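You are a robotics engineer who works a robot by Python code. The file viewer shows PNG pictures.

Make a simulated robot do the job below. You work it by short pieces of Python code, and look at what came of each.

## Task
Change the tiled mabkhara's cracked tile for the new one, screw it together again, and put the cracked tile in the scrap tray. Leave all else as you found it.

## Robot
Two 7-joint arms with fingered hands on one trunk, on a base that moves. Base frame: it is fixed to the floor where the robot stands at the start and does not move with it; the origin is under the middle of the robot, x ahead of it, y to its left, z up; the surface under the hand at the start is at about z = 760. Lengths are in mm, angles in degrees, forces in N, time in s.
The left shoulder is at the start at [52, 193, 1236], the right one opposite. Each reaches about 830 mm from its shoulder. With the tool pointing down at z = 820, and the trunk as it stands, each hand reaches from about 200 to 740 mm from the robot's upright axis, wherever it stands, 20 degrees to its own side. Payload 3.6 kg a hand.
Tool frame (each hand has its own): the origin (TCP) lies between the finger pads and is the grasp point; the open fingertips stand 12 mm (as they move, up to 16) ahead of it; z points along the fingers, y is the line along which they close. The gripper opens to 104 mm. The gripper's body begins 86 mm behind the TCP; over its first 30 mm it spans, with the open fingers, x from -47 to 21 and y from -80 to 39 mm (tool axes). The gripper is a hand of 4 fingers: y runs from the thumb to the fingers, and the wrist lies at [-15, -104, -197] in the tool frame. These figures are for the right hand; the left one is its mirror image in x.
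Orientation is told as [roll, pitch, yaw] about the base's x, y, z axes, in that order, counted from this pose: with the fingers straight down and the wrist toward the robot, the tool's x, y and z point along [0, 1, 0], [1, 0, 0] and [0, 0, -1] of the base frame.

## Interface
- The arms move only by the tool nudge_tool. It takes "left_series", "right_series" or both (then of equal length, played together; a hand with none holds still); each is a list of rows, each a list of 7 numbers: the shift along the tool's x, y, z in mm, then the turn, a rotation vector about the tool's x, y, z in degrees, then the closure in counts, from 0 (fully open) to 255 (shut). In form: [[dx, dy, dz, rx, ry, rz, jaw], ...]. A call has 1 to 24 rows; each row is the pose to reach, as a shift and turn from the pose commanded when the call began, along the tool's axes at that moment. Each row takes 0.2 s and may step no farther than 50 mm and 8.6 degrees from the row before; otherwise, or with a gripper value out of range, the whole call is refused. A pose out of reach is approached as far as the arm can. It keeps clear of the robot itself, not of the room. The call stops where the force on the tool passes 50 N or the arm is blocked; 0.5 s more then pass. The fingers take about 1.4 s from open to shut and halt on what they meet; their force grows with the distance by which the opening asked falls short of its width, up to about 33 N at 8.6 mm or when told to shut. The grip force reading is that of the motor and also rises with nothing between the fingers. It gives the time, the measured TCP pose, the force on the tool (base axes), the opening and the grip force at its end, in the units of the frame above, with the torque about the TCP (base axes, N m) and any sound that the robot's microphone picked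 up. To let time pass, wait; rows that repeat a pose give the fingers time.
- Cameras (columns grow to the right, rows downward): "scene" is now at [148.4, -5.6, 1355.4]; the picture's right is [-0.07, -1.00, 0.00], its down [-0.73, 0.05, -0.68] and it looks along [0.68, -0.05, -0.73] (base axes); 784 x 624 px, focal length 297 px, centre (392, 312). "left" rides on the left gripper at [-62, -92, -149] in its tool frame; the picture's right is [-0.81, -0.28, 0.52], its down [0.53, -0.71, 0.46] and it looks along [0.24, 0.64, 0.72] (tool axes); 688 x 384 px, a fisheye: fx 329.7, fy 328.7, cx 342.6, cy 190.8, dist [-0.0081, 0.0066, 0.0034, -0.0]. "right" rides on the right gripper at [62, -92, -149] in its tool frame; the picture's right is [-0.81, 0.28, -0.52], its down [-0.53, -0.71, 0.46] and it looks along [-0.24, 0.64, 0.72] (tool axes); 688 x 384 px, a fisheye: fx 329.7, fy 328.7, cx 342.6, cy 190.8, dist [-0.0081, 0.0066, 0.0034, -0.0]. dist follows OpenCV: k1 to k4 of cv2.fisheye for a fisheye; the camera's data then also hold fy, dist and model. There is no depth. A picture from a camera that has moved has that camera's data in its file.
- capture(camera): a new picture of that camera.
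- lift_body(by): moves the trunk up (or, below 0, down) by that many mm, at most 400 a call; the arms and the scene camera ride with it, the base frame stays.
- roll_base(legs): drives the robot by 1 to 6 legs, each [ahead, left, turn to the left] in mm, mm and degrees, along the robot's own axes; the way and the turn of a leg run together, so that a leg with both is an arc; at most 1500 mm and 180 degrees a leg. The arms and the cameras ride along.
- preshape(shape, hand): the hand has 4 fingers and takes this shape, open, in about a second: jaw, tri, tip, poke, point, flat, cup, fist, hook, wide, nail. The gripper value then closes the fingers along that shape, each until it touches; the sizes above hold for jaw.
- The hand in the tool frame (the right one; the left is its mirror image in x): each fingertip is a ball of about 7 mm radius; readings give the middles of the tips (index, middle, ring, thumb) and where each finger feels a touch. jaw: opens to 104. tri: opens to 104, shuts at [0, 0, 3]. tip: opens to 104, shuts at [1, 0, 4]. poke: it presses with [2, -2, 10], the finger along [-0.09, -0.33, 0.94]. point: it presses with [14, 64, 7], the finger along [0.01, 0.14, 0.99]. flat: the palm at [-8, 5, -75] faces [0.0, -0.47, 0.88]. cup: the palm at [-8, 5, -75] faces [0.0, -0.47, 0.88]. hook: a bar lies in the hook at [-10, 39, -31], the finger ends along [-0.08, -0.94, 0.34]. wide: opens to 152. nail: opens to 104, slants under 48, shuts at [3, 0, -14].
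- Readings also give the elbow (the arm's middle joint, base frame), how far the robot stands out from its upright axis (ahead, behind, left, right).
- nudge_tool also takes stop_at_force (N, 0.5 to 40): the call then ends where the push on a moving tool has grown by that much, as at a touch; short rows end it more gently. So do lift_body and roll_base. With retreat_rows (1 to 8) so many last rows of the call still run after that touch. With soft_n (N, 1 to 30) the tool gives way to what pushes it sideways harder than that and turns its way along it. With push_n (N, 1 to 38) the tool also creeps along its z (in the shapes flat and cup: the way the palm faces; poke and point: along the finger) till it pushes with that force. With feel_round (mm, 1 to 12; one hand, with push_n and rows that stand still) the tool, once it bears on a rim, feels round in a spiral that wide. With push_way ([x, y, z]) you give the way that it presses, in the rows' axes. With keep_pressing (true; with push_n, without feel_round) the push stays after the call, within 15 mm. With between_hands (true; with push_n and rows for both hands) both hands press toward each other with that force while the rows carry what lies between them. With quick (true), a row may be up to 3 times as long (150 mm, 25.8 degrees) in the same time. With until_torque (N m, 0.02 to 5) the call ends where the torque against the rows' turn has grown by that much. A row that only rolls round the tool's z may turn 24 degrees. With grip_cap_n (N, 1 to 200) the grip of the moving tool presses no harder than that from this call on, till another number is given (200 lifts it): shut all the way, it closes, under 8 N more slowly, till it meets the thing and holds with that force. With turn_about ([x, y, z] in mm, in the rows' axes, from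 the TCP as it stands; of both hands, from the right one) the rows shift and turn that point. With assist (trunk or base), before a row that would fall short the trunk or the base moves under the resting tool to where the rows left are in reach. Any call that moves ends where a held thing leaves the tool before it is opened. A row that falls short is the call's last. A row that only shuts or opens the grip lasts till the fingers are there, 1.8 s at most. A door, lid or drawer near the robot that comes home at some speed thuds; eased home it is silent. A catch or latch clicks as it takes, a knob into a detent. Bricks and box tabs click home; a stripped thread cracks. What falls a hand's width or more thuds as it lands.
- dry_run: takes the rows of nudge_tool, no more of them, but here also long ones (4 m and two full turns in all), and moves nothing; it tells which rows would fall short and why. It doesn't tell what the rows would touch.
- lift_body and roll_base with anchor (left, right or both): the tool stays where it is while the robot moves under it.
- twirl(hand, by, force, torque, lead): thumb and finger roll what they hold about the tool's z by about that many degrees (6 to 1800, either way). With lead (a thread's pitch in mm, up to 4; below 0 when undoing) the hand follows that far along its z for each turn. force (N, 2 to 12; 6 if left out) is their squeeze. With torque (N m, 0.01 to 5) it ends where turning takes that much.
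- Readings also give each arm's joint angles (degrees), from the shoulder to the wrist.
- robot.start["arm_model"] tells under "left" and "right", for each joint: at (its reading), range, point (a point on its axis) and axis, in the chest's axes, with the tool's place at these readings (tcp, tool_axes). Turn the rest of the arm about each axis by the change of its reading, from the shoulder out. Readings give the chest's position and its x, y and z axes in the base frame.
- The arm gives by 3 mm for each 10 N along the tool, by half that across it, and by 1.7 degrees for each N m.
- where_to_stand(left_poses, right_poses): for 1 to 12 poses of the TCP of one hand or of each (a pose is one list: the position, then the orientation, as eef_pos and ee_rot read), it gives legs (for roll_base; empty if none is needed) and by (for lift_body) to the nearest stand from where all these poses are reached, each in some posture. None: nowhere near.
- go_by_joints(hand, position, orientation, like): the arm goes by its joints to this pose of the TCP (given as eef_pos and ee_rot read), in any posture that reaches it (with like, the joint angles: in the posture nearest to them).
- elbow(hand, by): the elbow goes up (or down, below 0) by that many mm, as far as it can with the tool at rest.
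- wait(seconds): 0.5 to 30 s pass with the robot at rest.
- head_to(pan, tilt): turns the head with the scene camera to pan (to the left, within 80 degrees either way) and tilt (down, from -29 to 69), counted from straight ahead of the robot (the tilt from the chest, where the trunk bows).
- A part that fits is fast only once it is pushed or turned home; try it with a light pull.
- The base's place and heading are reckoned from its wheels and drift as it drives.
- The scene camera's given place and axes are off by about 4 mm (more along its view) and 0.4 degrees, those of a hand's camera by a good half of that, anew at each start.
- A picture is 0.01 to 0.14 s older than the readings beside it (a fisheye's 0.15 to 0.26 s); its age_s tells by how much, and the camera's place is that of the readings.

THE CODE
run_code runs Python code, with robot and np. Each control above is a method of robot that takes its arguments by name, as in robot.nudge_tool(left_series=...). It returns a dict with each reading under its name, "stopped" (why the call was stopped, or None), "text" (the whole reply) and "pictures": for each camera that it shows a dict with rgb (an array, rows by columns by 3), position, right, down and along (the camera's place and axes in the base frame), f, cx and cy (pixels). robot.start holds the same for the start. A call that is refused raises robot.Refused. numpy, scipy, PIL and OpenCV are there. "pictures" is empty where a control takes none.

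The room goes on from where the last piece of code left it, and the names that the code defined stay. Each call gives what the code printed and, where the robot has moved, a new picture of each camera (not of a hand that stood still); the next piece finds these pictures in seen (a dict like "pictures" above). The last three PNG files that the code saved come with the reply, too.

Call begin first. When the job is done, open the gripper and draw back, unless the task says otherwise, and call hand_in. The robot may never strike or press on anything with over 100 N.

Request:
begin()

```text
The code runs in /workdir/runs/start0.
clock: 0.0
left_eef_pos: [420.5, 235.6, 1041.9]
left_ee_rot: [0.0, 0.0, 0.0]
left_wrist_force: [-0.2, -0.4, 0.7]
left_moment: [0.0, 0.03, 0.0]
left_gripper_width: 103.7
left_finger_force: 0.0
left_shape: jaw
left_fingertips: [[-5.4, 57.4, 2.5], [10.8, 58.8, 4.2], [27.9, 59.8, 0.3], [0.1, -59.6, 1.8]]
left_joint angles: [46.4, 46.5, -9.4, 138.2, 44.1, -106.8, 40.1]
left_elbow: [167.2, 415.1, 1051.5]
right_eef_pos: [463.6, -78.1, 1002.8]
right_ee_rot: [0.0, 0.0, 0.0]
right_wrist_force: [-0.1, 0.0, -0.3]
right_moment: [-0.01, 0.02, -0.01]
right_gripper_width: 103.9
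right_finger_force: 0.0
right_shape: jaw
right_fingertips: [[5.8, 57.8, 3.0], [-11.2, 60.0, 4.4], [-28.0, 59.1, -0.2], [-0.2, -58.6, 1.9]]
right_joint angles: [53.5, 12.7, -30.1, 126.1, 9.3, -115.1, 35.4]
right_elbow: [236.4, -248.5, 988.5]
trunk travel left (down, up): [-464.0, 73.0]
robot x, y, heading: [0.5, 4.1, -0.2]
stands out: [539.0, 260.0, 493.0, 313.0]
chest position: [31.7, 1.0, 1244.2]
chest axes: [[0.9311, 0.0, -0.3647], [0.0, 1.0, 0.0], [0.3647, 0.0, 0.9311]]
head pan, tilt: [-3.9, 47.2]
at 0 s; pictures: scene, right, left
```

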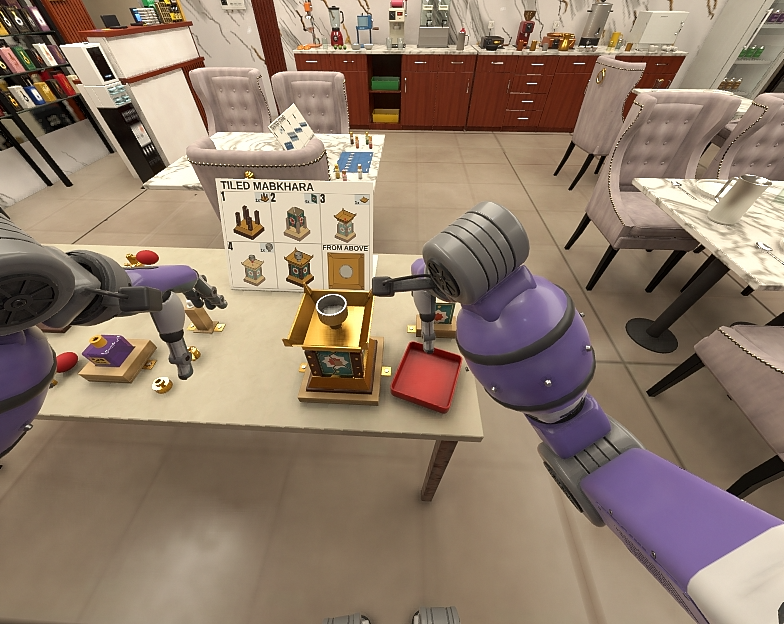

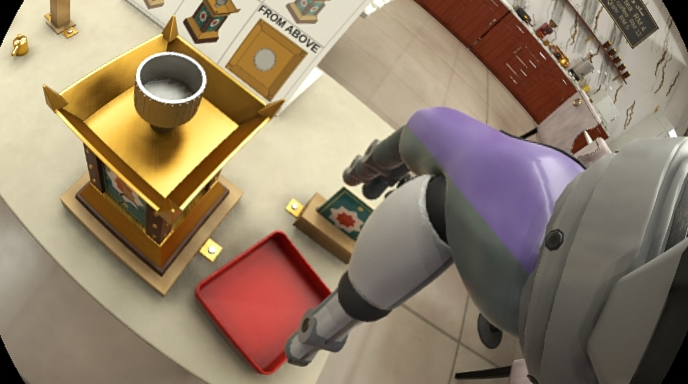

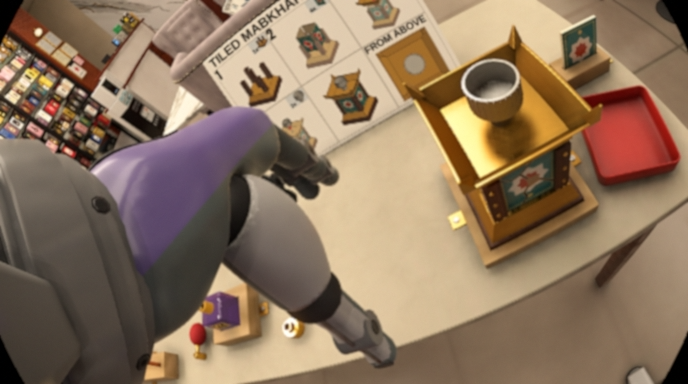

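```python
from PIL import Image
import cv2, os
print(os.getcwd())
print(robot.start.keys())
P=robot.start['pictures']
def crop(p,box,s,name):
    im=Image.fromarray(p['rgb']).crop(box)
    im=im.resize((int(im.width*s),int(im.height*s)),Image.LANCZOS); im.save(name)
crop(P['scene'],(205,170,385,300),6,'a.png')
crop(P['scene'],(270,270,490,430),5,'b.png')
for k,v in P.items():
    print(k,{a:b for a,b in v.items() if a!='rgb'})
print(robot.start['arm_model'])
```

```text
/workdir/runs/start0
dict_keys(['stopped', 'text', 'clock', 'left_eef_pos', 'left_ee_rot', 'left_wrist_force', 'left_moment', 'left_gripper_width', 'left_finger_force', 'left_shape', 'left_fingertips', 'left_joint angles', 'left_elbow', 'right_eef_pos', 'right_ee_rot', 'right_wrist_force', 'right_moment', 'right_gripper_width', 'right_finger_force', 'right_shape', 'right_fingertips', 'right_joint angles', 'right_elbow', 'trunk travel left (down, up)', 'robot x, y, heading', 'stands out', 'chest position', 'chest axes', 'head pan, tilt', 'pictures', 'arm_model'])
scene {'position': array([ 148.4,   -5.6, 1355.4]), 'right': array([-0.0688, -0.9976,  0.    ]), 'down': array([-0.7323,  0.0505, -0.6791]), 'along': array([ 0.6775, -0.0467, -0.734 ]), 'f': 296.6, 'cx': 392.0, 'cy': 312.0, 'age_s': 0.025}
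right {'position': array([ 371.8,  -16.3, 1151.6]), 'right': array([ 0.2757, -0.8091,  0.5189]), 'down': array([-0.7142, -0.5338, -0.4528]), 'along': array([ 0.6433, -0.2458, -0.7251]), 'f': 329.7, 'cx': 342.6, 'cy': 190.8, 'fy': 328.7, 'dist': array([-0.0081,  0.0066,  0.0034, -0.    ]), 'model': 'fisheye', 'age_s': 0.182}
left {'position': array([ 326.6,  173.6, 1190. ]), 'right': array([-0.2745, -0.8099, -0.5184]), 'down': array([-0.713 ,  0.5332, -0.4554]), 'along': array([ 0.6452,  0.2446, -0.7238]), 'f': 329.7, 'cx': 342.6, 'cy': 190.8, 'fy': 328.7, 'dist': array([-0.0081,  0.0066,  0.0034, -0.    ]), 'model': 'fisheye', 'age_s': 0.193}
{'left': {'at': [46.45, 46.53, -9.41, 138.22, 44.13, -106.78, 40.06], 'range': [[-66.0, 170.0], [-23.0, 147.0], [-147.0, 147.0], [2.0, 144.0], [-164.0, 164.0], [-115.0, 115.0], [-172.0, 172.0]], 'point': [[20.0, 124.6, 0.0], [20.0, 192.6, 0.0], [66.7, 260.5, -44.4], [197.9, 415.8, -129.4], [237.0, 370.6, -53.4], [264.1, 250.0, 98.4], [310.9, 250.0, 69.6]], 'axis': [[0.0, -1.0, 0.0], [0.689, 0.0, 0.7248], [-0.4986, -0.7257, 0.474], [0.4063, -0.6787, -0.6118], [-0.1384, 0.6161, -0.7754], [-0.3374, -0.7654, -0.548], [-0.8516, 0.0, 0.5242]], 'slides': [False, False, False, False, False, False, False], 'tcp': [433.3, 235.0, -47.1], 'tool_axes': [[0.0, 1.0, -0.0001], [0.9312, 0.0001, 0.3646], [0.3646, -0.0001, -0.9312]]}, 'right': {'at': [53.5, 12.65, -30.11, 126.08, 9.28, -115.12, 35.4], 'range': [[-66.0, 170.0], [-23.0, 147.0], [-147.0, 147.0], [2.0, 144.0], [-164.0, 164.0], [-115.0, 115.0], [-172.0, 172.0]], 'point': [[20.0, -124.6, 0.0], [20.0, -192.6, 0.0], [93.4, -213.1, -54.3], [282.3, -246.7, -162.7], [313.5, -195.1, -87.1], [318.4, -92.3, 79.5], [365.3, -92.3, 50.7]], 'axis': [[0.0, -1.0, 0.0], [-0.5948, 0.0, -0.8039], [0.7844, -0.219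, -0.5803], [0.1461, -0.8441, 0.516], [0.0253, 0.5246, 0.851], [0.3036, -0.8151, 0.4934], [0.8516, -0.0001, -0.5242]], 'slides': [False, False, False, False, False, False, False], 'tcp': [487.6, -77.4, -66.0], 'tool_axes': [[0.0, 1.0, -0.0001], [0.9311, 0.0, 0.3647], [0.3647, -0.0001, -0.9311]]}}
at 0 s; pictures: a.png, b.png
```

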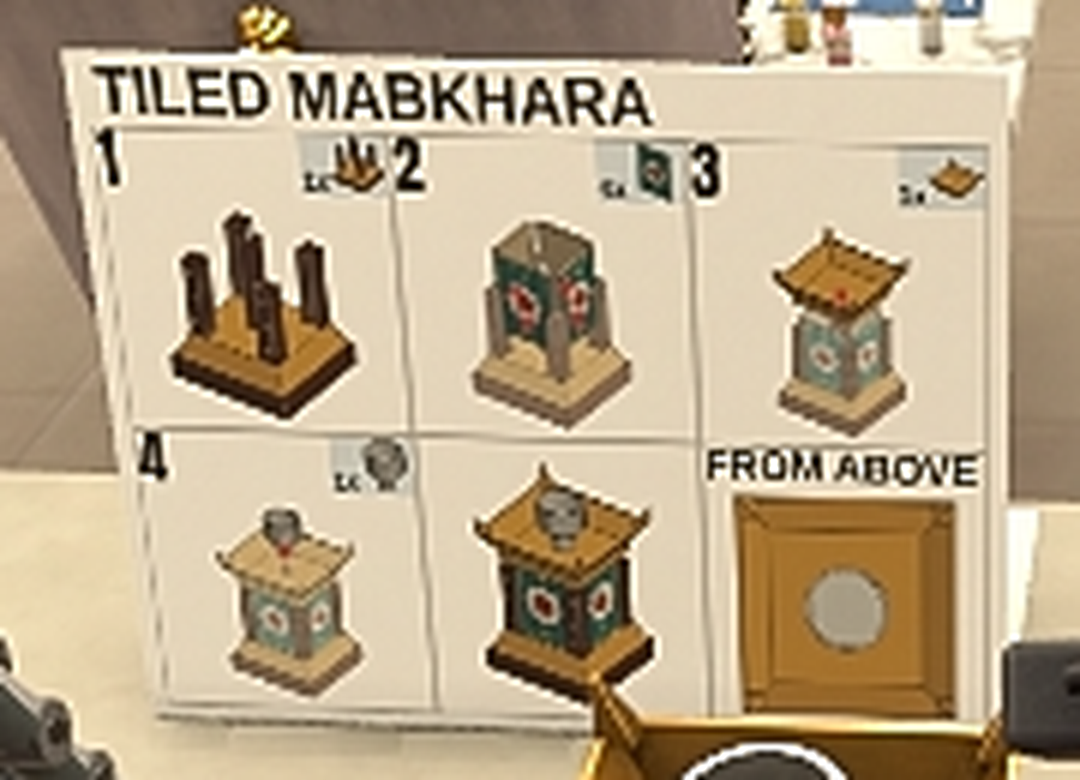

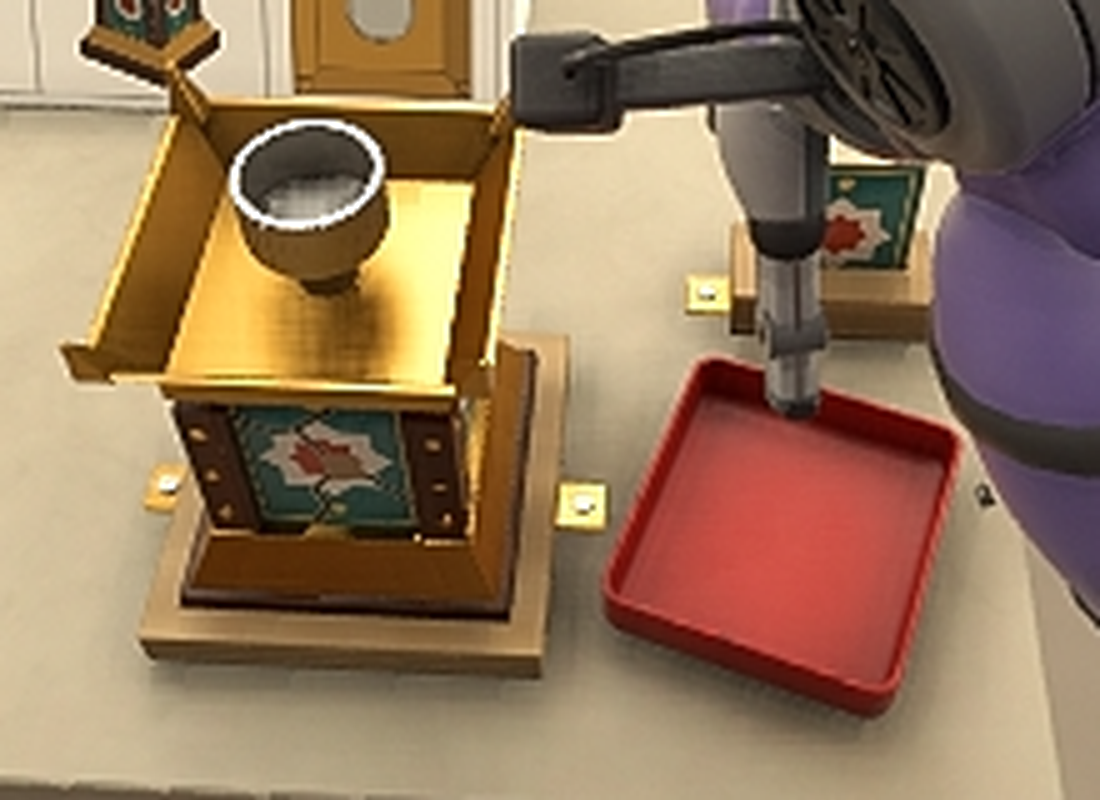

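```python
from scipy.spatial.transform import Rotation as Rot
import time
R0=np.array([[0,1,0],[1,0,0],[0,0,-1.]]).T
def rpy2R(r): return Rot.from_euler('xyz',r,degrees=True).as_matrix()@R0
def R2rpy(R): return Rot.from_matrix(R@R0.T).as_euler('xyz',degrees=True)
def ray(p,u,v):
    if p.get('model')=='fisheye':
        K=np.array([[p['f'],0,p['cx']],[0,p['fy'],p['cy']],[0,0,1.]])
        xd=(u-p['cx'])/p['f']; yd=(v-p['cy'])/p['fy']; td=np.hypot(xd,yd); th=td
        k=p['dist']
        for i in range(20):
            th=td/(1+k[0]*th**2+k[1]*th**4+k[2]*th**6+k[3]*th**8)
        s=np.sin(th)/max(td,1e-9)
        d=np.array([xd*s,yd*s,np.cos(th)])
    else:
        d=np.array([(u-p['cx'])/p['f'],(v-p['cy'])/p['f'],1.])
    w=d[0]*p['right']+d[1]*p['down']+d[2]*p['along']
    return np.array(p['position'],float),w/np.linalg.norm(w)
def proj(p,X):
    X=np.atleast_2d(np.array(X,float))-p['position']
    c=np.stack([X@p['right'],X@p['down'],X@p['along']],1)
    if p.get('model')=='fisheye':
        r=np.hypot(c[:,0],c[:,1]); th=np.arctan2(r,c[:,2]); k=p['dist']
        td=th*(1+k[0]*th**2+k[1]*th**4+k[2]*th**6+k[3]*th**8)
        o=np.stack([p['cx']+p['f']*td*c[:,0]/r,p['cy']+p['fy']*td*c[:,1]/r],1)
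    else:
        o=np.stack([p['cx']+p['f']*c[:,0]/c[:,2],p['cy']+p['f']*c[:,1]/c[:,2]],1)
    return o if len(o)>1 else o[0]
def onz(p,u,v,z):
    o,d=ray(p,u,v); return o+d*(z-o[2])/d[2]
def tri(*obs):
    A=np.zeros((3,3));b=np.zeros(3);rs=[]
    for p,u,v in obs:
        o,d=ray(p,u,v);M=np.eye(3)-np.outer(d,d);A+=M;b+=M@o;rs.append((o,M))
    X=np.linalg.solve(A,b)
    return X.round(1),[round(float(np.linalg.norm(M@(X-o))),1) for o,M in rs]
from PIL import ImageDraw
def crop(p,box,s,name,grid=0,pts=None,lines=None):
    im=Image.fromarray(p['rgb']).crop(box)
    im=im.resize((int(im.width*s),int(im.height*s)),Image.BICUBIC)
    d=ImageDraw.Draw(im)
    if grid:
        for x in range((box[0]//grid+1)*grid,box[2],grid):
            X=(x+0.5-box[0])*s; d.line([(X,0),(X,8)],fill=(0,255,255)); d.text((X+2,8),str(x),fill=(0,255,255))
        for y in range((box[1]//grid+1)*grid,box[3],grid):
            Y=(y+0.5-box[1])*s; d.line([(0,Y),(8,Y)],fill=(0,255,255)); d.text((10,Y-5),str(y),fill=(0,255,255))
    if pts is not None:
        for q in np.atleast_2d(proj(p,pts)):
            X=(q[0]+.5-box[0])*s;Y=(q[1]+.5-box[1])*s
            d.ellipse([X-2,Y-2,X+2,Y+2],outline=(255,0,255))
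    if lines is not None:
        for L in lines:
            L=np.array(L,float); LL=np.concatenate([np.linspace(L[i],L[i+1],8) for i in range(len(L)-1)])
            q=proj(p,LL); d.line([((a+.5-box[0])*s,(b+.5-box[1])*s) for a,b in q],fill=(0,255,0))
    im.save(name)
crop(P['right'],(20,0,380,384),3,'a.png',20)
crop(P['left'],(380,0,688,280),4,'b.png',20)
crop(P['scene'],(270,270,490,430),5,'c.png',20)
```

```text
at 0 s; pictures: a.png, b.png, c.png
```

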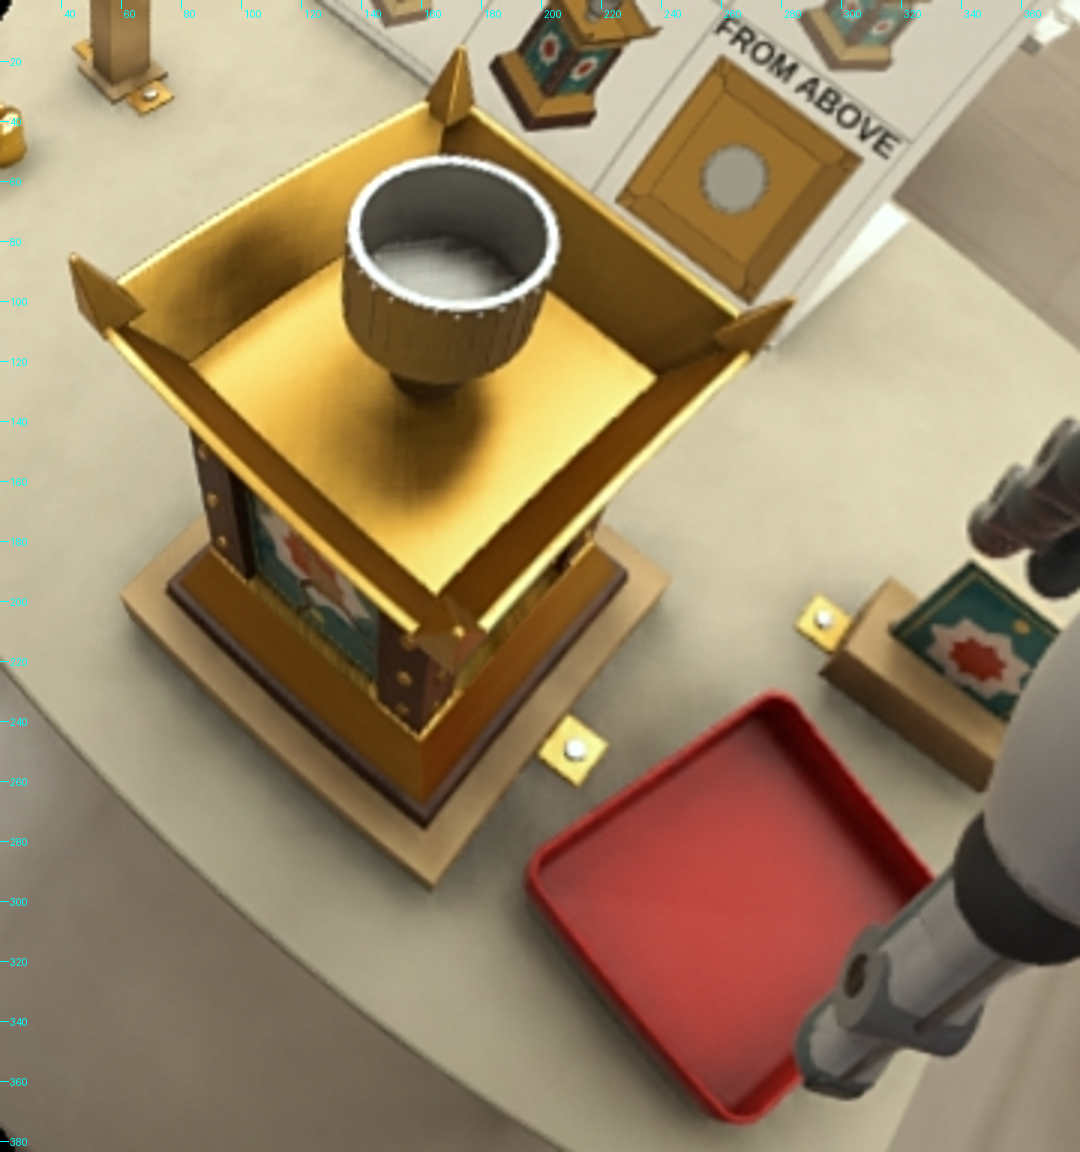

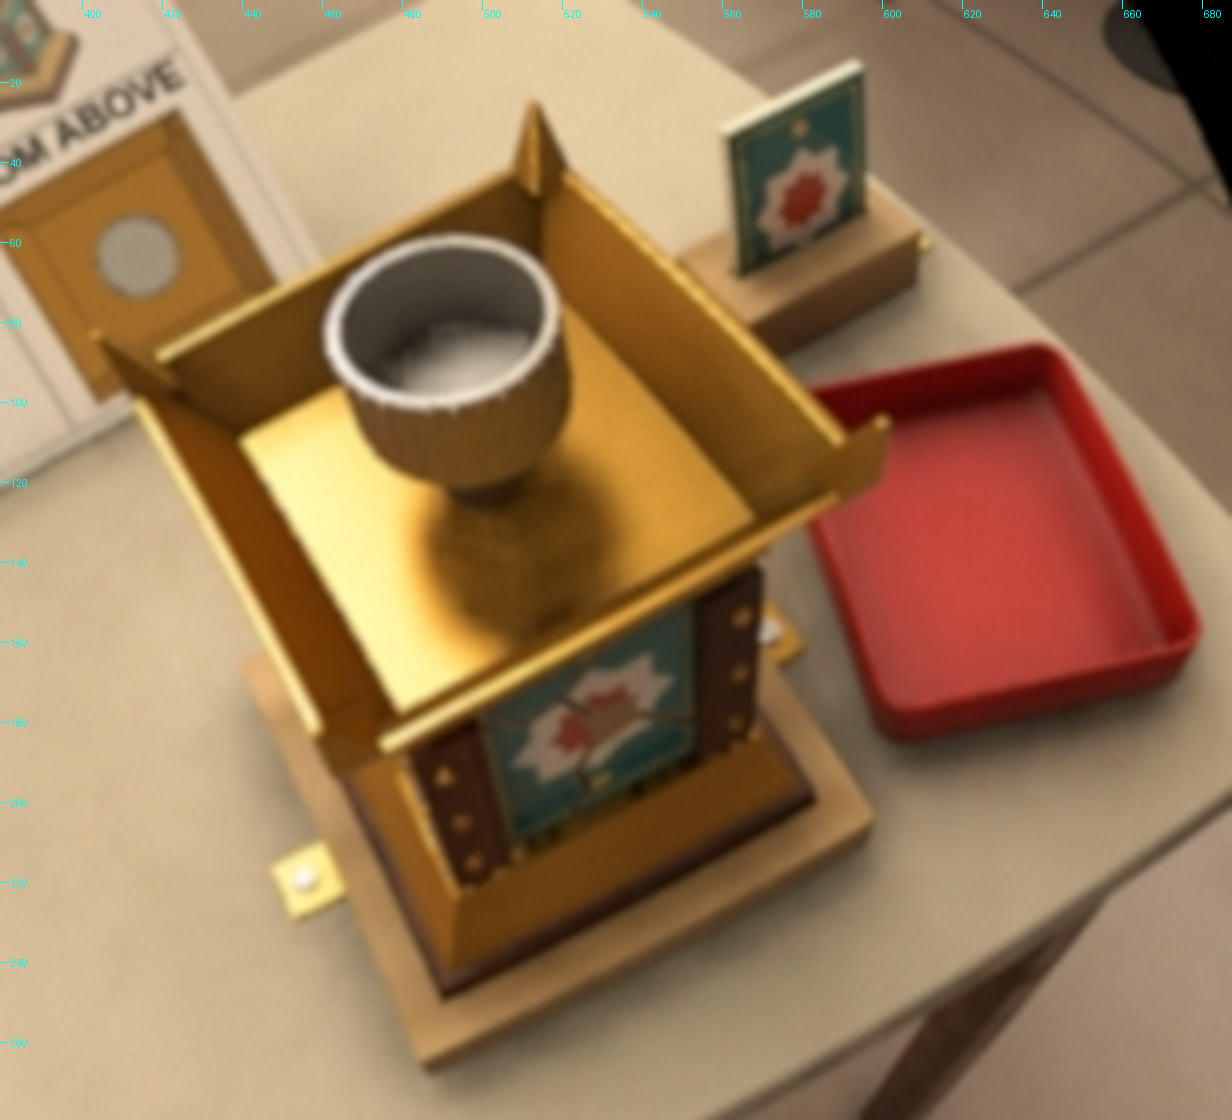

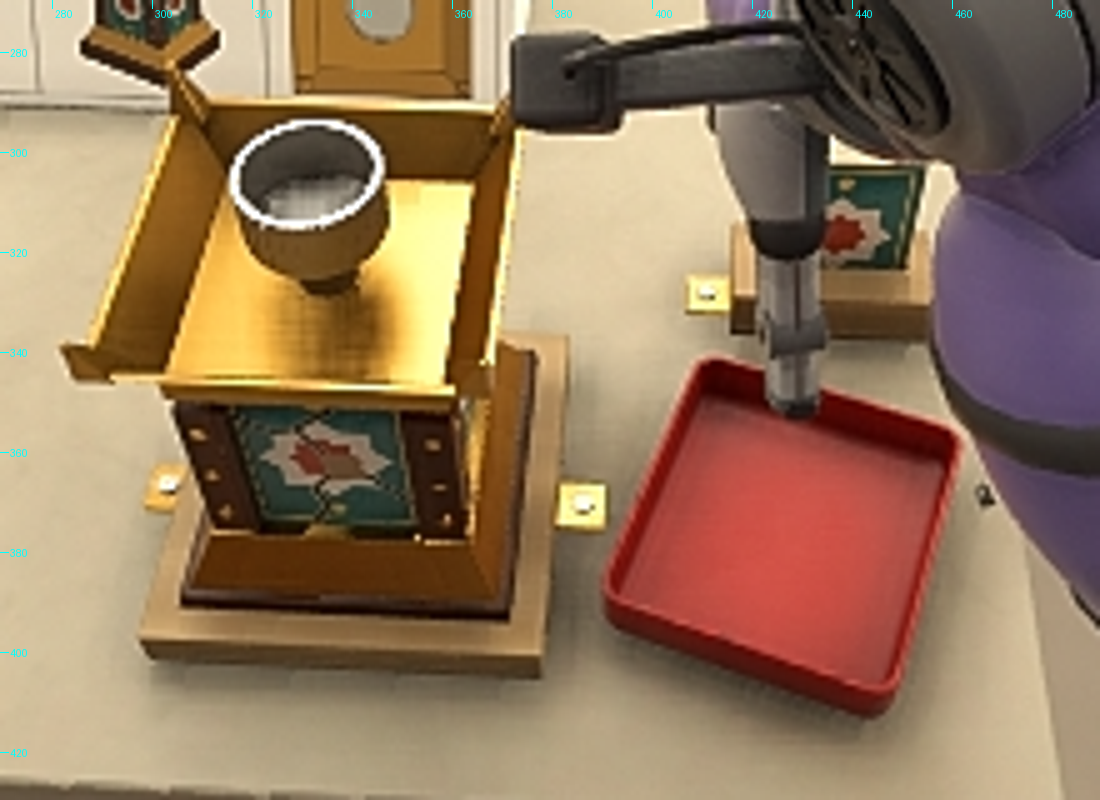

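```python
def Rr(X,Y): return (P['right'],20+X/3-.5,Y/3-.5)
def Ll(X,Y): return (P['left'],380+X/4-.5,Y/4-.5)
def Ss(X,Y): return (P['scene'],270+X/5-.5,270+Y/5-.5)
for n,o in {
'spike FL':(Rr(462,47),Ll(97,333),Ss(172,65)),
'spike FR':(Rr(793,299),Ll(535,100)),
'spike NL':(Rr(73,256),Ss(62,346)),
'floor NL':(Rr(190,362),Ll(400,712),Ss(168,378)),
'floor NR':(Rr(437,594),Ll(755,518),Ss(447,385)),
'floor FR':(Rr(657,378),Ss(472,182)),
'cup':(Rr(453,233),Ll(442,322),Ss(307,175)),
'wood NR':(Rr(432,885),Ll(873,820),Ss(543,655)),
'wood NL':(Rr(122,597),Ll(425,1060),Ss(140,638)),
'wood FR':(Rr(670,578),Ss(570,337)),
'base NR':(Rr(425,822),Ll(814,797),Ss(507,612)),
'base NL':(Rr(168,587),Ll(443,993),Ss(182,600)),
'post NR bot':(Rr(420,735),Ll(757,737),Ss(470,538)),
'post NL bot':(Rr(210,545),Ll(462,890),Ss(213,533)),
'screwR':(Rr(575,748),Ll(768,632),Ss(582,503)),
'screwL':(Ll(305,880),Ss(168,485)),
'screw tile':(Rr(824,619),Ss(708,292)),
'tile TL':(Rr(972,563),Ll(725,135)),
'tile TR':(Ll(862,68),Ss(925,166)),
'tile dot':(Rr(1020,627),Ll(800,128),Ss(846,184)),
'tile ctr':(Rr(978,660),Ll(803,198),Ss(843,234)),
'tray FL':(Rr(775,692),Ss(707,358)),
'tray NL':(Rr(528,875),Ll(890,712),Ss(607,595)),
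'tray NR':(Rr(738,1120),Ll(1197,632),Ss(885,695)),
'tray FR':(Ll(1048,345),Ss(960,432)),
}.items(): print(n,tri(*o))
```

```text
spike FL (array([608.7, 140.2, 961.4]), [0.0, 3.1, 3.1])
spike FR (array([ 5.904e+02, -3.000e-01,  9.651e+02]), [1.7, 1.7])
spike NL (array([469.3, 159.8, 957. ]), [1.5, 1.5])
floor NL (array([486.1, 134.7, 917.5]), [1.6, 2.2, 3.5])
floor NR (array([473.9,  32.9, 919. ]), [1.2, 2.1, 2.8])
floor FR (array([584.2,  23.9, 907.4]), [0.7, 0.7])
cup (array([529.2,  78.2, 974.6]), [0.2, 2.6, 2.6])
wood NR (array([435.7,   3.8, 777.9]), [0.9, 2.1, 2.0])
wood NL (array([455.7, 171.7, 776.4]), [0.8, 1.9, 2.3])
wood FR (array([622.8, -15.2, 748.4]), [1.0, 1.0])
base NR (array([453. ,  17.6, 783.8]), [0.8, 1.6, 2.0])
base NL (array([469.9, 155.7, 781.2]), [0.9, 2.1, 2.4])
post NR bot (array([470.7,  31.4, 814.9]), [1.6, 0.9, 1.7])
post NL bot (array([481.7, 136.7, 816.5]), [1.7, 2.7, 3.7])
screwR (array([517.6, -17.4, 764.3]), [1.0, 3.0, 3.6])
screwL (array([543.1, 175.8, 757.8]), [2.3, 2.3])
screw tile (array([666.7, -94.2, 725.5]), [0.1, 0.1])
tile TL (array([ 633.8, -112.6,  867.1]), [2.9, 2.9])
tile TR (array([ 623.7, -183.8,  867.1]), [3.8, 3.8])
tile dot (array([ 627.2, -148. ,  853.8]), [1.3, 4.1, 3.8])
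tile ctr (array([ 630.9, -151.3,  814.3]), [1.9, 4.3, 4.1])
tray FL (array([590.5, -82.2, 766.2]), [0.9, 0.9])
tray NL (array([458.8, -24.8, 782.3]), [1.2, 3.2, 2.0])
tray NR (array([ 407.4, -134. ,  787.9]), [2.1, 4.7, 5.2])
tray FR (array([ 529.1, -193. ,  786. ]), [2.9, 2.9])
at 0 s; pictures: none, as the robot has not moved
```

```python
S={'last':robot.start}; JAW={'left':0,'right':0}
def upd(r):
    S['last']=r; return r
def pose(h):
    r=S['last']; return np.array(r[h+'_eef_pos'],float), rpy2R(r[h+'_ee_rot'])
def rep(r=None,hs=('left','right')):
    r=r or S['last']
    if isinstance(hs,str): hs=(hs,)
    for h in hs:
        print(h[0],'p',r[h+'_eef_pos'],'r',r[h+'_ee_rot'],'F',r[h+'_wrist_force'],'M',r[h+'_moment'],'w',r[h+'_gripper_width'],'g',r[h+'_finger_force'])
    if r.get('stopped'): print('STOPPED',r['stopped'])
    for k in r:
        if 'sound' in k or 'heard' in k: print(k,r[k])
def mkrows(h,pos=None,R=None,jaw=None,step=30,astep=6,hold=0):
    p0,Rc=pose(h)
    pos=p0 if pos is None else np.array(pos,float)
    if R is None: R=Rc
    R=np.array(R,float)
    if R.shape==(3,): R=rpy2R(R)
    d=Rc.T@(pos-p0); rv=Rot.from_matrix(Rc.T@R).as_rotvec(degrees=True)
    n=int(max(1,np.ceil(np.linalg.norm(d)/step),np.ceil(np.linalg.norm(rv)/astep)))
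    j=JAW[h] if jaw is None else jaw
    rows=[list(map(float,np.r_[d*(i+1)/n,rv*(i+1)/n]))+[j] for i in range(n)]
    return rows+[rows[-1]]*hold
def go(h,pos=None,R=None,jaw=None,step=30,astep=6,hold=0,v=True,**kw):
    p0,Rc=pose(h)
    pos=p0 if pos is None else np.array(pos,float)
    if R is None: R=Rc
    for it in range(8):
        rows=mkrows(h,pos,R,jaw,step,astep,hold)
        more=len(rows)>24
        r=upd(robot.nudge_tool(**{h+'_series':rows[:24]},**kw))
        if jaw is not None: JAW[h]=jaw
        if r['stopped'] or not more: break
    if v: rep(r,h)
    return r
def dry(h,pos,R):
    rows=mkrows(h,pos,R,None,60,15)
    r=robot.dry_run(**{h+'_series':rows[:24]}); print(r['text'])
V={}
def snap(cam,name):
    r=robot.capture(camera=cam); p=r['pictures'][cam]
    p=dict(p)
    if cam!='scene': p['tcp']=pose(cam)
    p['cam']=cam
    V[name]=p; return p
for u,v in [(232,289),(372,289)]: print('card bottom',onz(P['scene'],u,v,760))
print(tri((P['scene'],216,178),(P['left'],204,66)))
r=go('right',[470,-40,1040],[0,0,0]); print(r['text'])
robot.wait(seconds=0.5); snap('right','r1'); print(r['pictures'].keys())
```

```text
card bottom [822.5020093  420.44226097 760.        ]
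card bottom [794.12340643   8.95251927 760.        ]
(array([ 997.5,  419.7, 1011.6]), [3.1, 3.1])
r p [468.1, -40.6, 1041.3] r [-0.2, 0.0, -0.2] F [-0.1, -0.6, 1.1] M [-0.02, 0.03, 0.0] w 103.6 g 0.1
clock: 0.9
left_eef_pos: [420.4, 235.7, 1041.6]
left_ee_rot: [0.0, 0.0, 0.0]
left_wrist_force: [0.3, 0.4, 0.4]
left_moment: [-0.02, -0.01, 0.04]
left_gripper_width: 103.7
left_finger_force: 0.1
left_shape: jaw
left_fingertips: [[-5.4, 57.4, 2.5], [10.8, 58.8, 4.2], [27.9, 59.8, 0.3], [0.1, -59.6, 1.8]]
left_joint angles: [46.4, 46.5, -9.4, 138.2, 44.1, -106.8, 40.1]
left_elbow: [167.2, 415.1, 1051.5]
right_eef_pos: [468.1, -40.6, 1041.3]
right_ee_rot: [-0.2, 0.0, -0.2]
right_wrist_force: [-0.1, -0.6, 1.1]
right_moment: [-0.02, 0.03, 0.0]
right_gripper_width: 103.6
right_finger_force: 0.1
right_shape: jaw
right_fingertips: [[5.8, 57.8, 3.0], [-11.2, 60.0, 4.4], [-28.0, 59.1, -0.2], [-0.2, -58.6, 1.9]]
right_joint angles: [73.6, 20.1, -47.9, 122.2, 27.3, -115.2, 58.4]
right_elbow: [298.9, -281.1, 1070.6]
right joints allow a turn about the tool's z of: [100.0, -230.0]
trunk travel left (down, up): [-464.0, 73.0]
robot x, y, heading: [0.5, 4.1, -0.2]
stands out: [545.0, 260.0, 493.0, 350.0]
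chest position: [31.6, 1.1, 1244.1]
chest axes: [[0.9311, -0.0001, -0.3647], [0.0001, 1.0, 0.0], [0.3647, 0.0, 0.9311]]
head pan, tilt: [-3.9, 47.2]
dict_keys([])
at 1 s; pictures: scene, right
```

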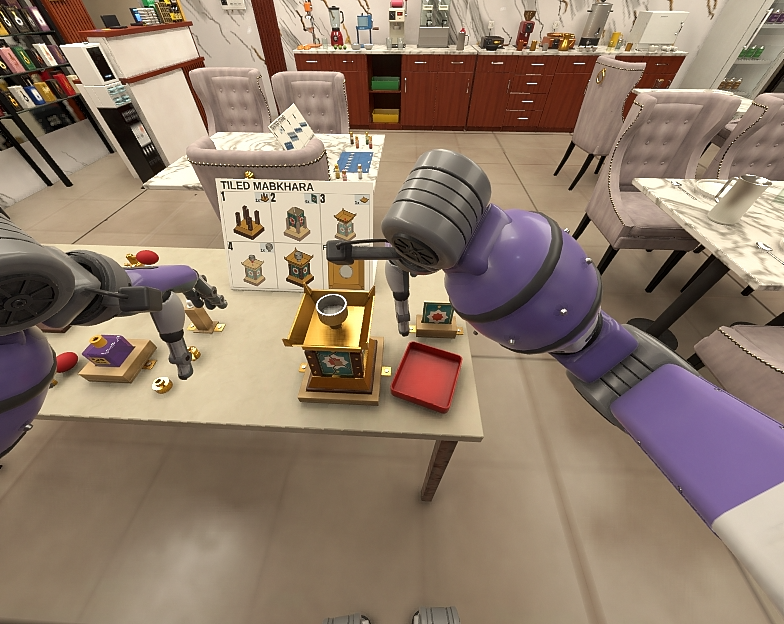

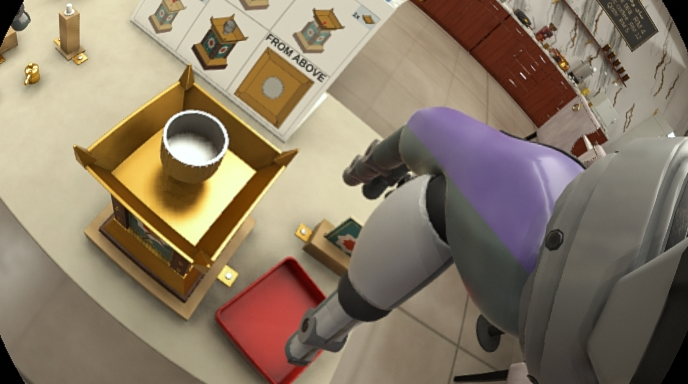

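```python
def look(h,name):
    upd(robot.wait(seconds=0.5)); return snap(h,name)
V['r0']=dict(P['right'],tcp=(np.array([463.6,-78.1,1002.8]),rpy2R([0,0,0])),cam='right')
V['l0']=dict(P['left'],tcp=(np.array([420.5,235.6,1041.9]),rpy2R([0,0,0])),cam='left')
V['s0']=dict(P['scene'],cam='scene')
go('right',[580,-60,1030],[0,0,0]); look('right','r2')
go('right',[580,-230,960],[0,0,0]); look('right','r3')
go('right',[480,-140,900],[0,0,20]); look('right','r4')
for n in ['r2','r3','r4']: crop(V[n],(0,0,400,384),3,n+'.png',20)
```

```text
r p [582.2, -56.7, 1030.4] r [0.1, 0.1, 0.0] F [0.3, 0.8, -0.1] M [-0.03, 0.04, -0.02] w 103.6 g 0.0
r p [579.3, -230.5, 960.2] r [0.1, 0.0, 0.0] F [-0.6, 0.2, 0.6] M [-0.03, 0.0, 0.0] w 103.6 g 0.0
r p [480.4, -140.0, 896.8] r [-0.1, 0.1, 20.3] F [0.9, -0.6, 0.0] M [0.0, 0.02, -0.01] w 103.6 g 0.0
at 8 s; pictures: scene, right, r2.png, r3.png, r4.png
```

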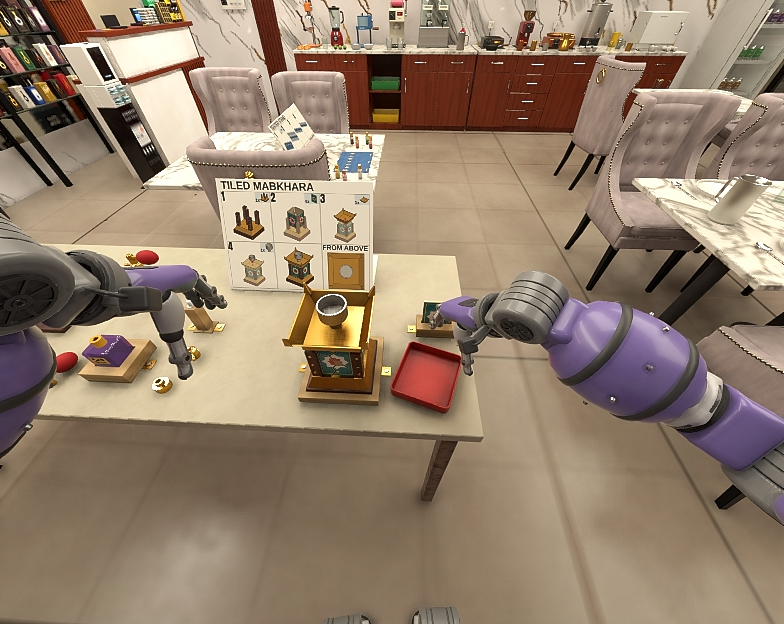

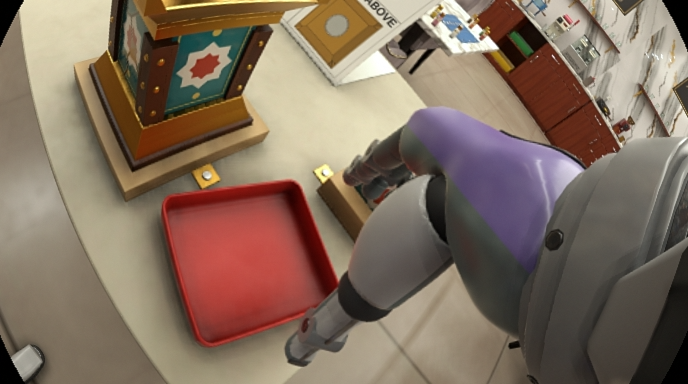

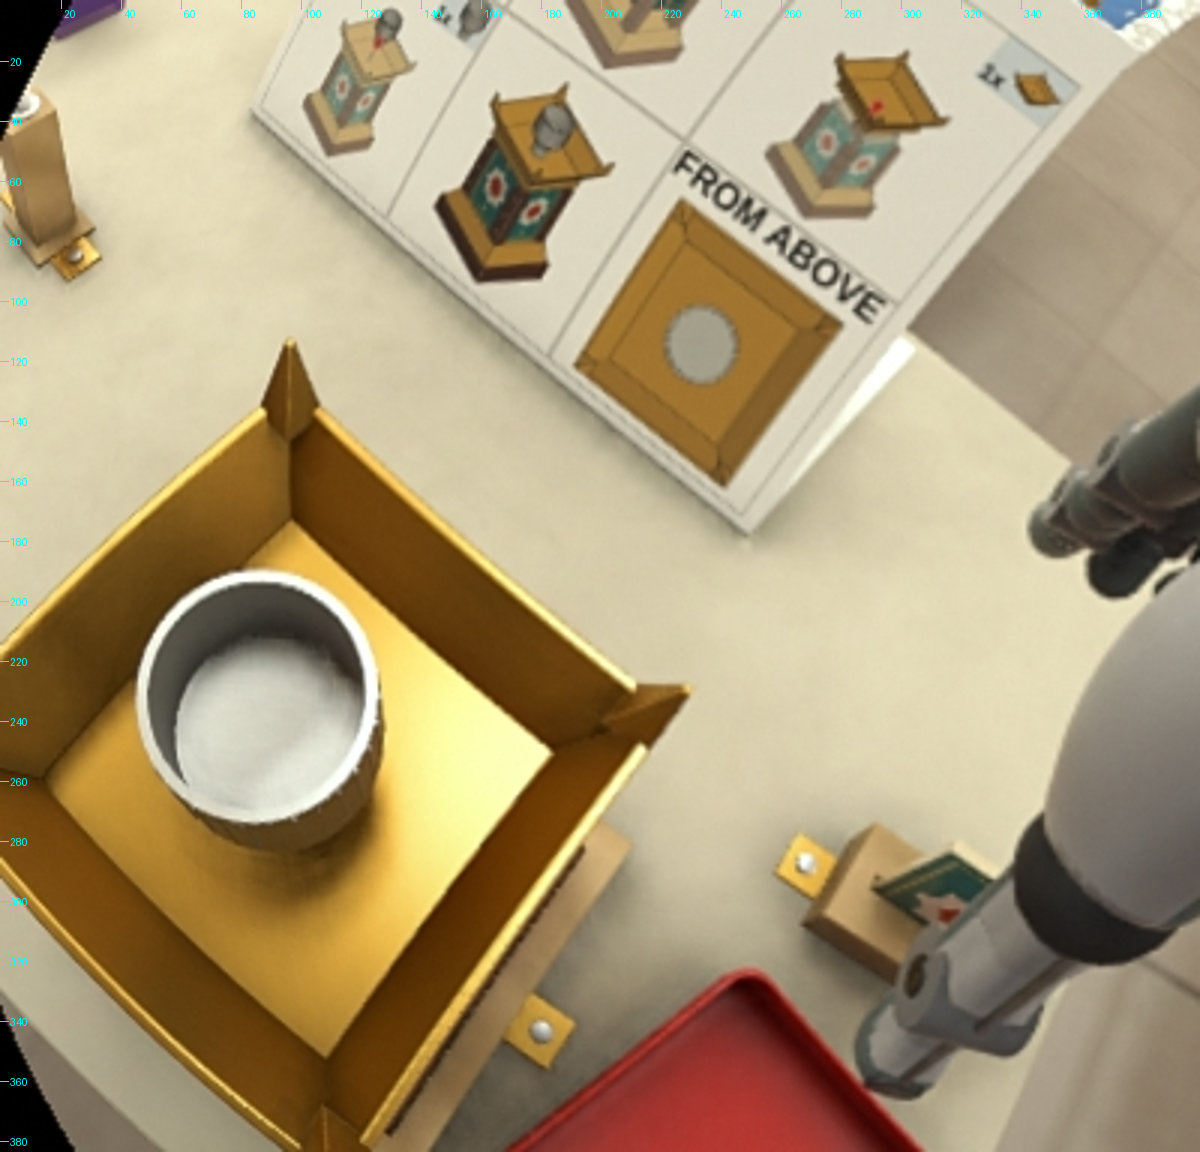

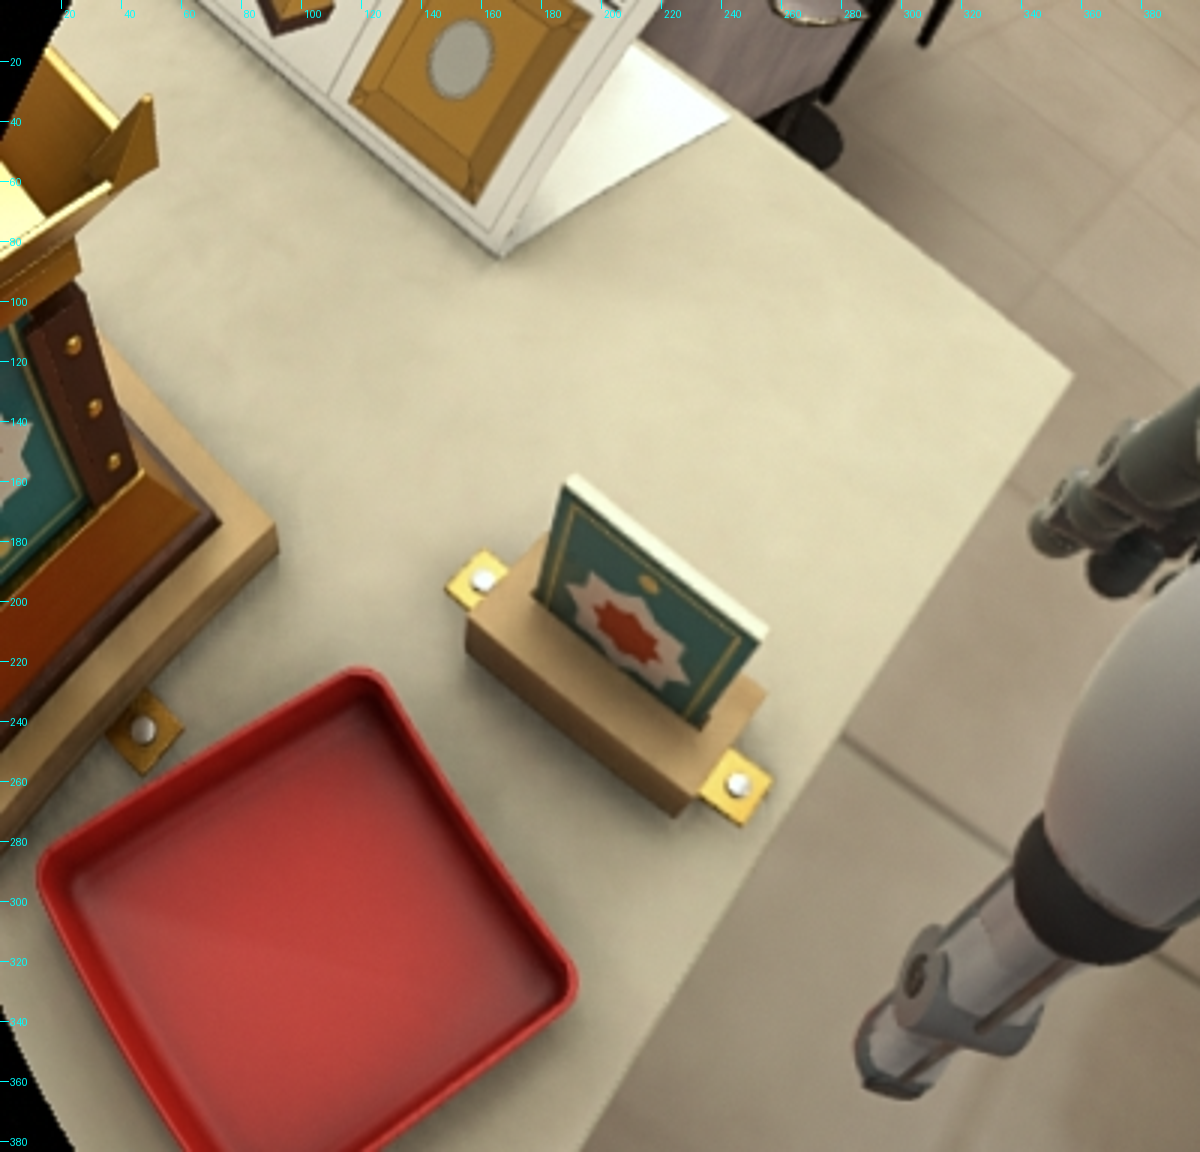

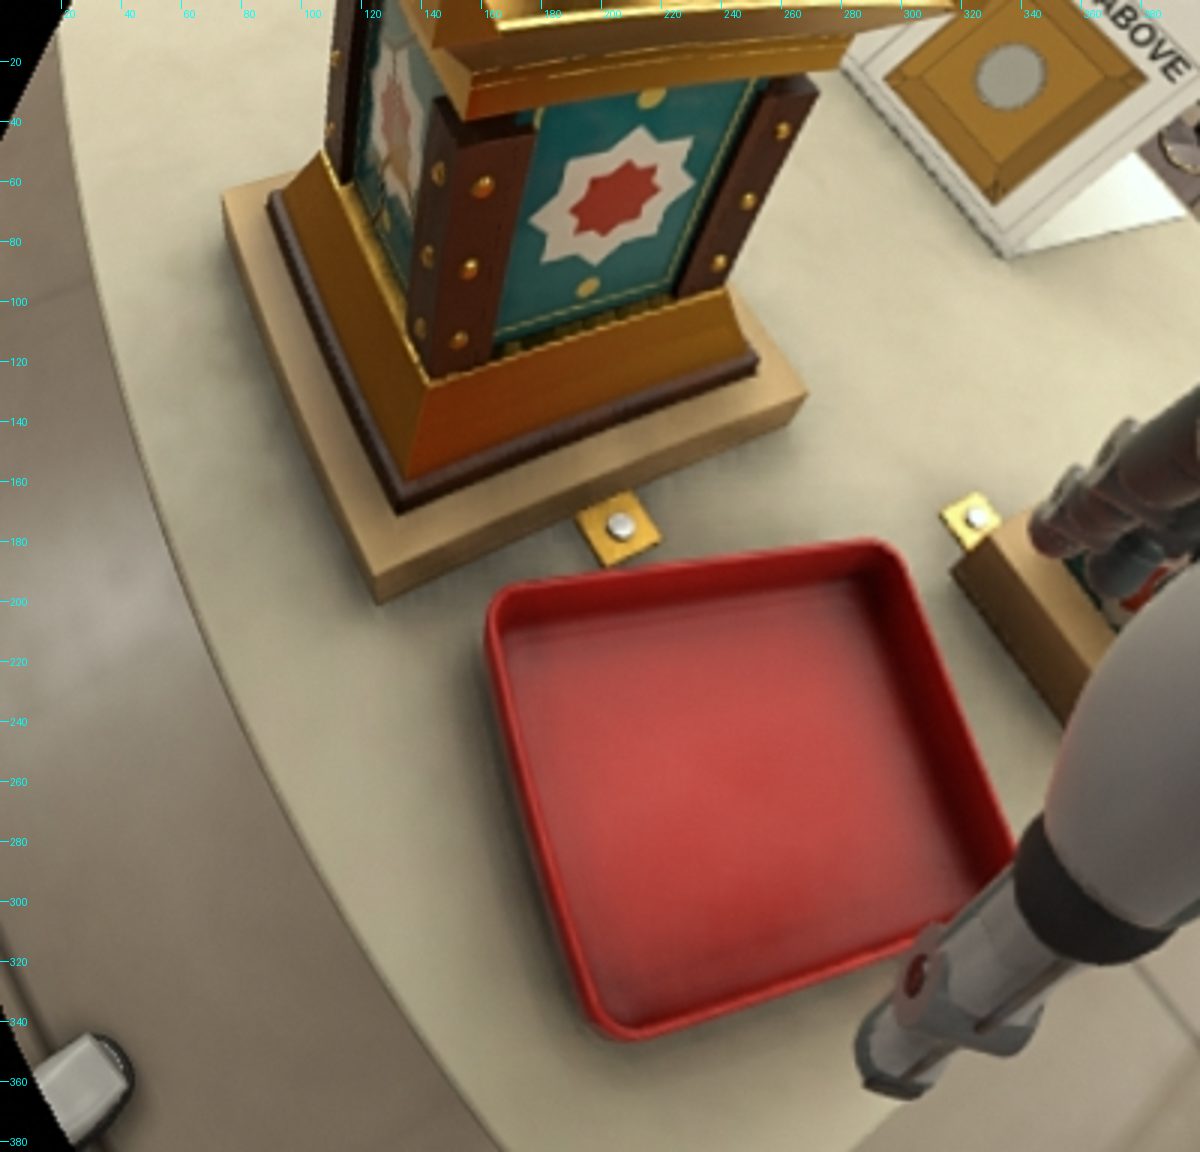

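```python
seq=[([470,-160,960],[0,0,45]),([520,-170,980],[15,-15,60]),([430,-120,960],[15,-20,10]),([400,-60,960],[0,-30,-15]),([400,-20,980],[-10,-20,-35]),([520,-200,940],[-10,-10,-25]),([540,-220,940],[10,0,0])]
for i,(p,r) in enumerate(seq):
    rr=go('right',p,r)
    if rr['stopped']: break
    look('right','r%d'%(5+i))
ims=[V['r%d'%k]['rgb'] for k in range(5,11) if 'r%d'%k in V]
while len(ims)<6: ims.append(ims[-1])
Image.fromarray(np.vstack([np.hstack(ims[0:2]),np.hstack(ims[2:4]),np.hstack(ims[4:6])])).save('a.png')
```

```text
r p [469.6, -159.8, 964.9] r [-0.3, 0.0, 45.1] F [-0.2, 0.4, -0.6] M [0.01, 0.0, 0.02] w 103.6 g 0.0
r p [520.2, -169.8, 977.9] r [15.0, -15.4, 60.1] F [0.5, 0.6, 0.5] M [0.04, 0.03, 0.03] w 103.6 g 0.1
r p [430.0, -119.7, 959.9] r [14.9, -20.2, 9.9] F [0.7, 0.3, -0.7] M [-0.02, 0.0, -0.01] w 103.6 g 0.0
r p [398.5, -60.1, 960.0] r [0.3, -30.1, -15.3] F [-0.4, 1.0, 0.4] M [0.02, 0.0, -0.01] w 103.6 g 0.1
r p [401.5, -19.7, 981.4] r [-10.4, -19.6, -35.2] F [-0.6, 0.6, -0.4] M [0.05, 0.01, -0.01] w 103.6 g 0.0
r p [522.5, -198.9, 940.2] r [-10.2, -10.2, -24.9] F [-0.6, 0.4, -0.6] M [0.0, -0.01, 0.02] w 103.6 g 0.1
r p [539.5, -221.1, 940.5] r [10.2, 0.5, 0.3] F [-0.1, 0.2, 0.4] M [0.01, 0.0, -0.02] w 103.6 g 0.2
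at 23 s; pictures: scene, right, a.png
```

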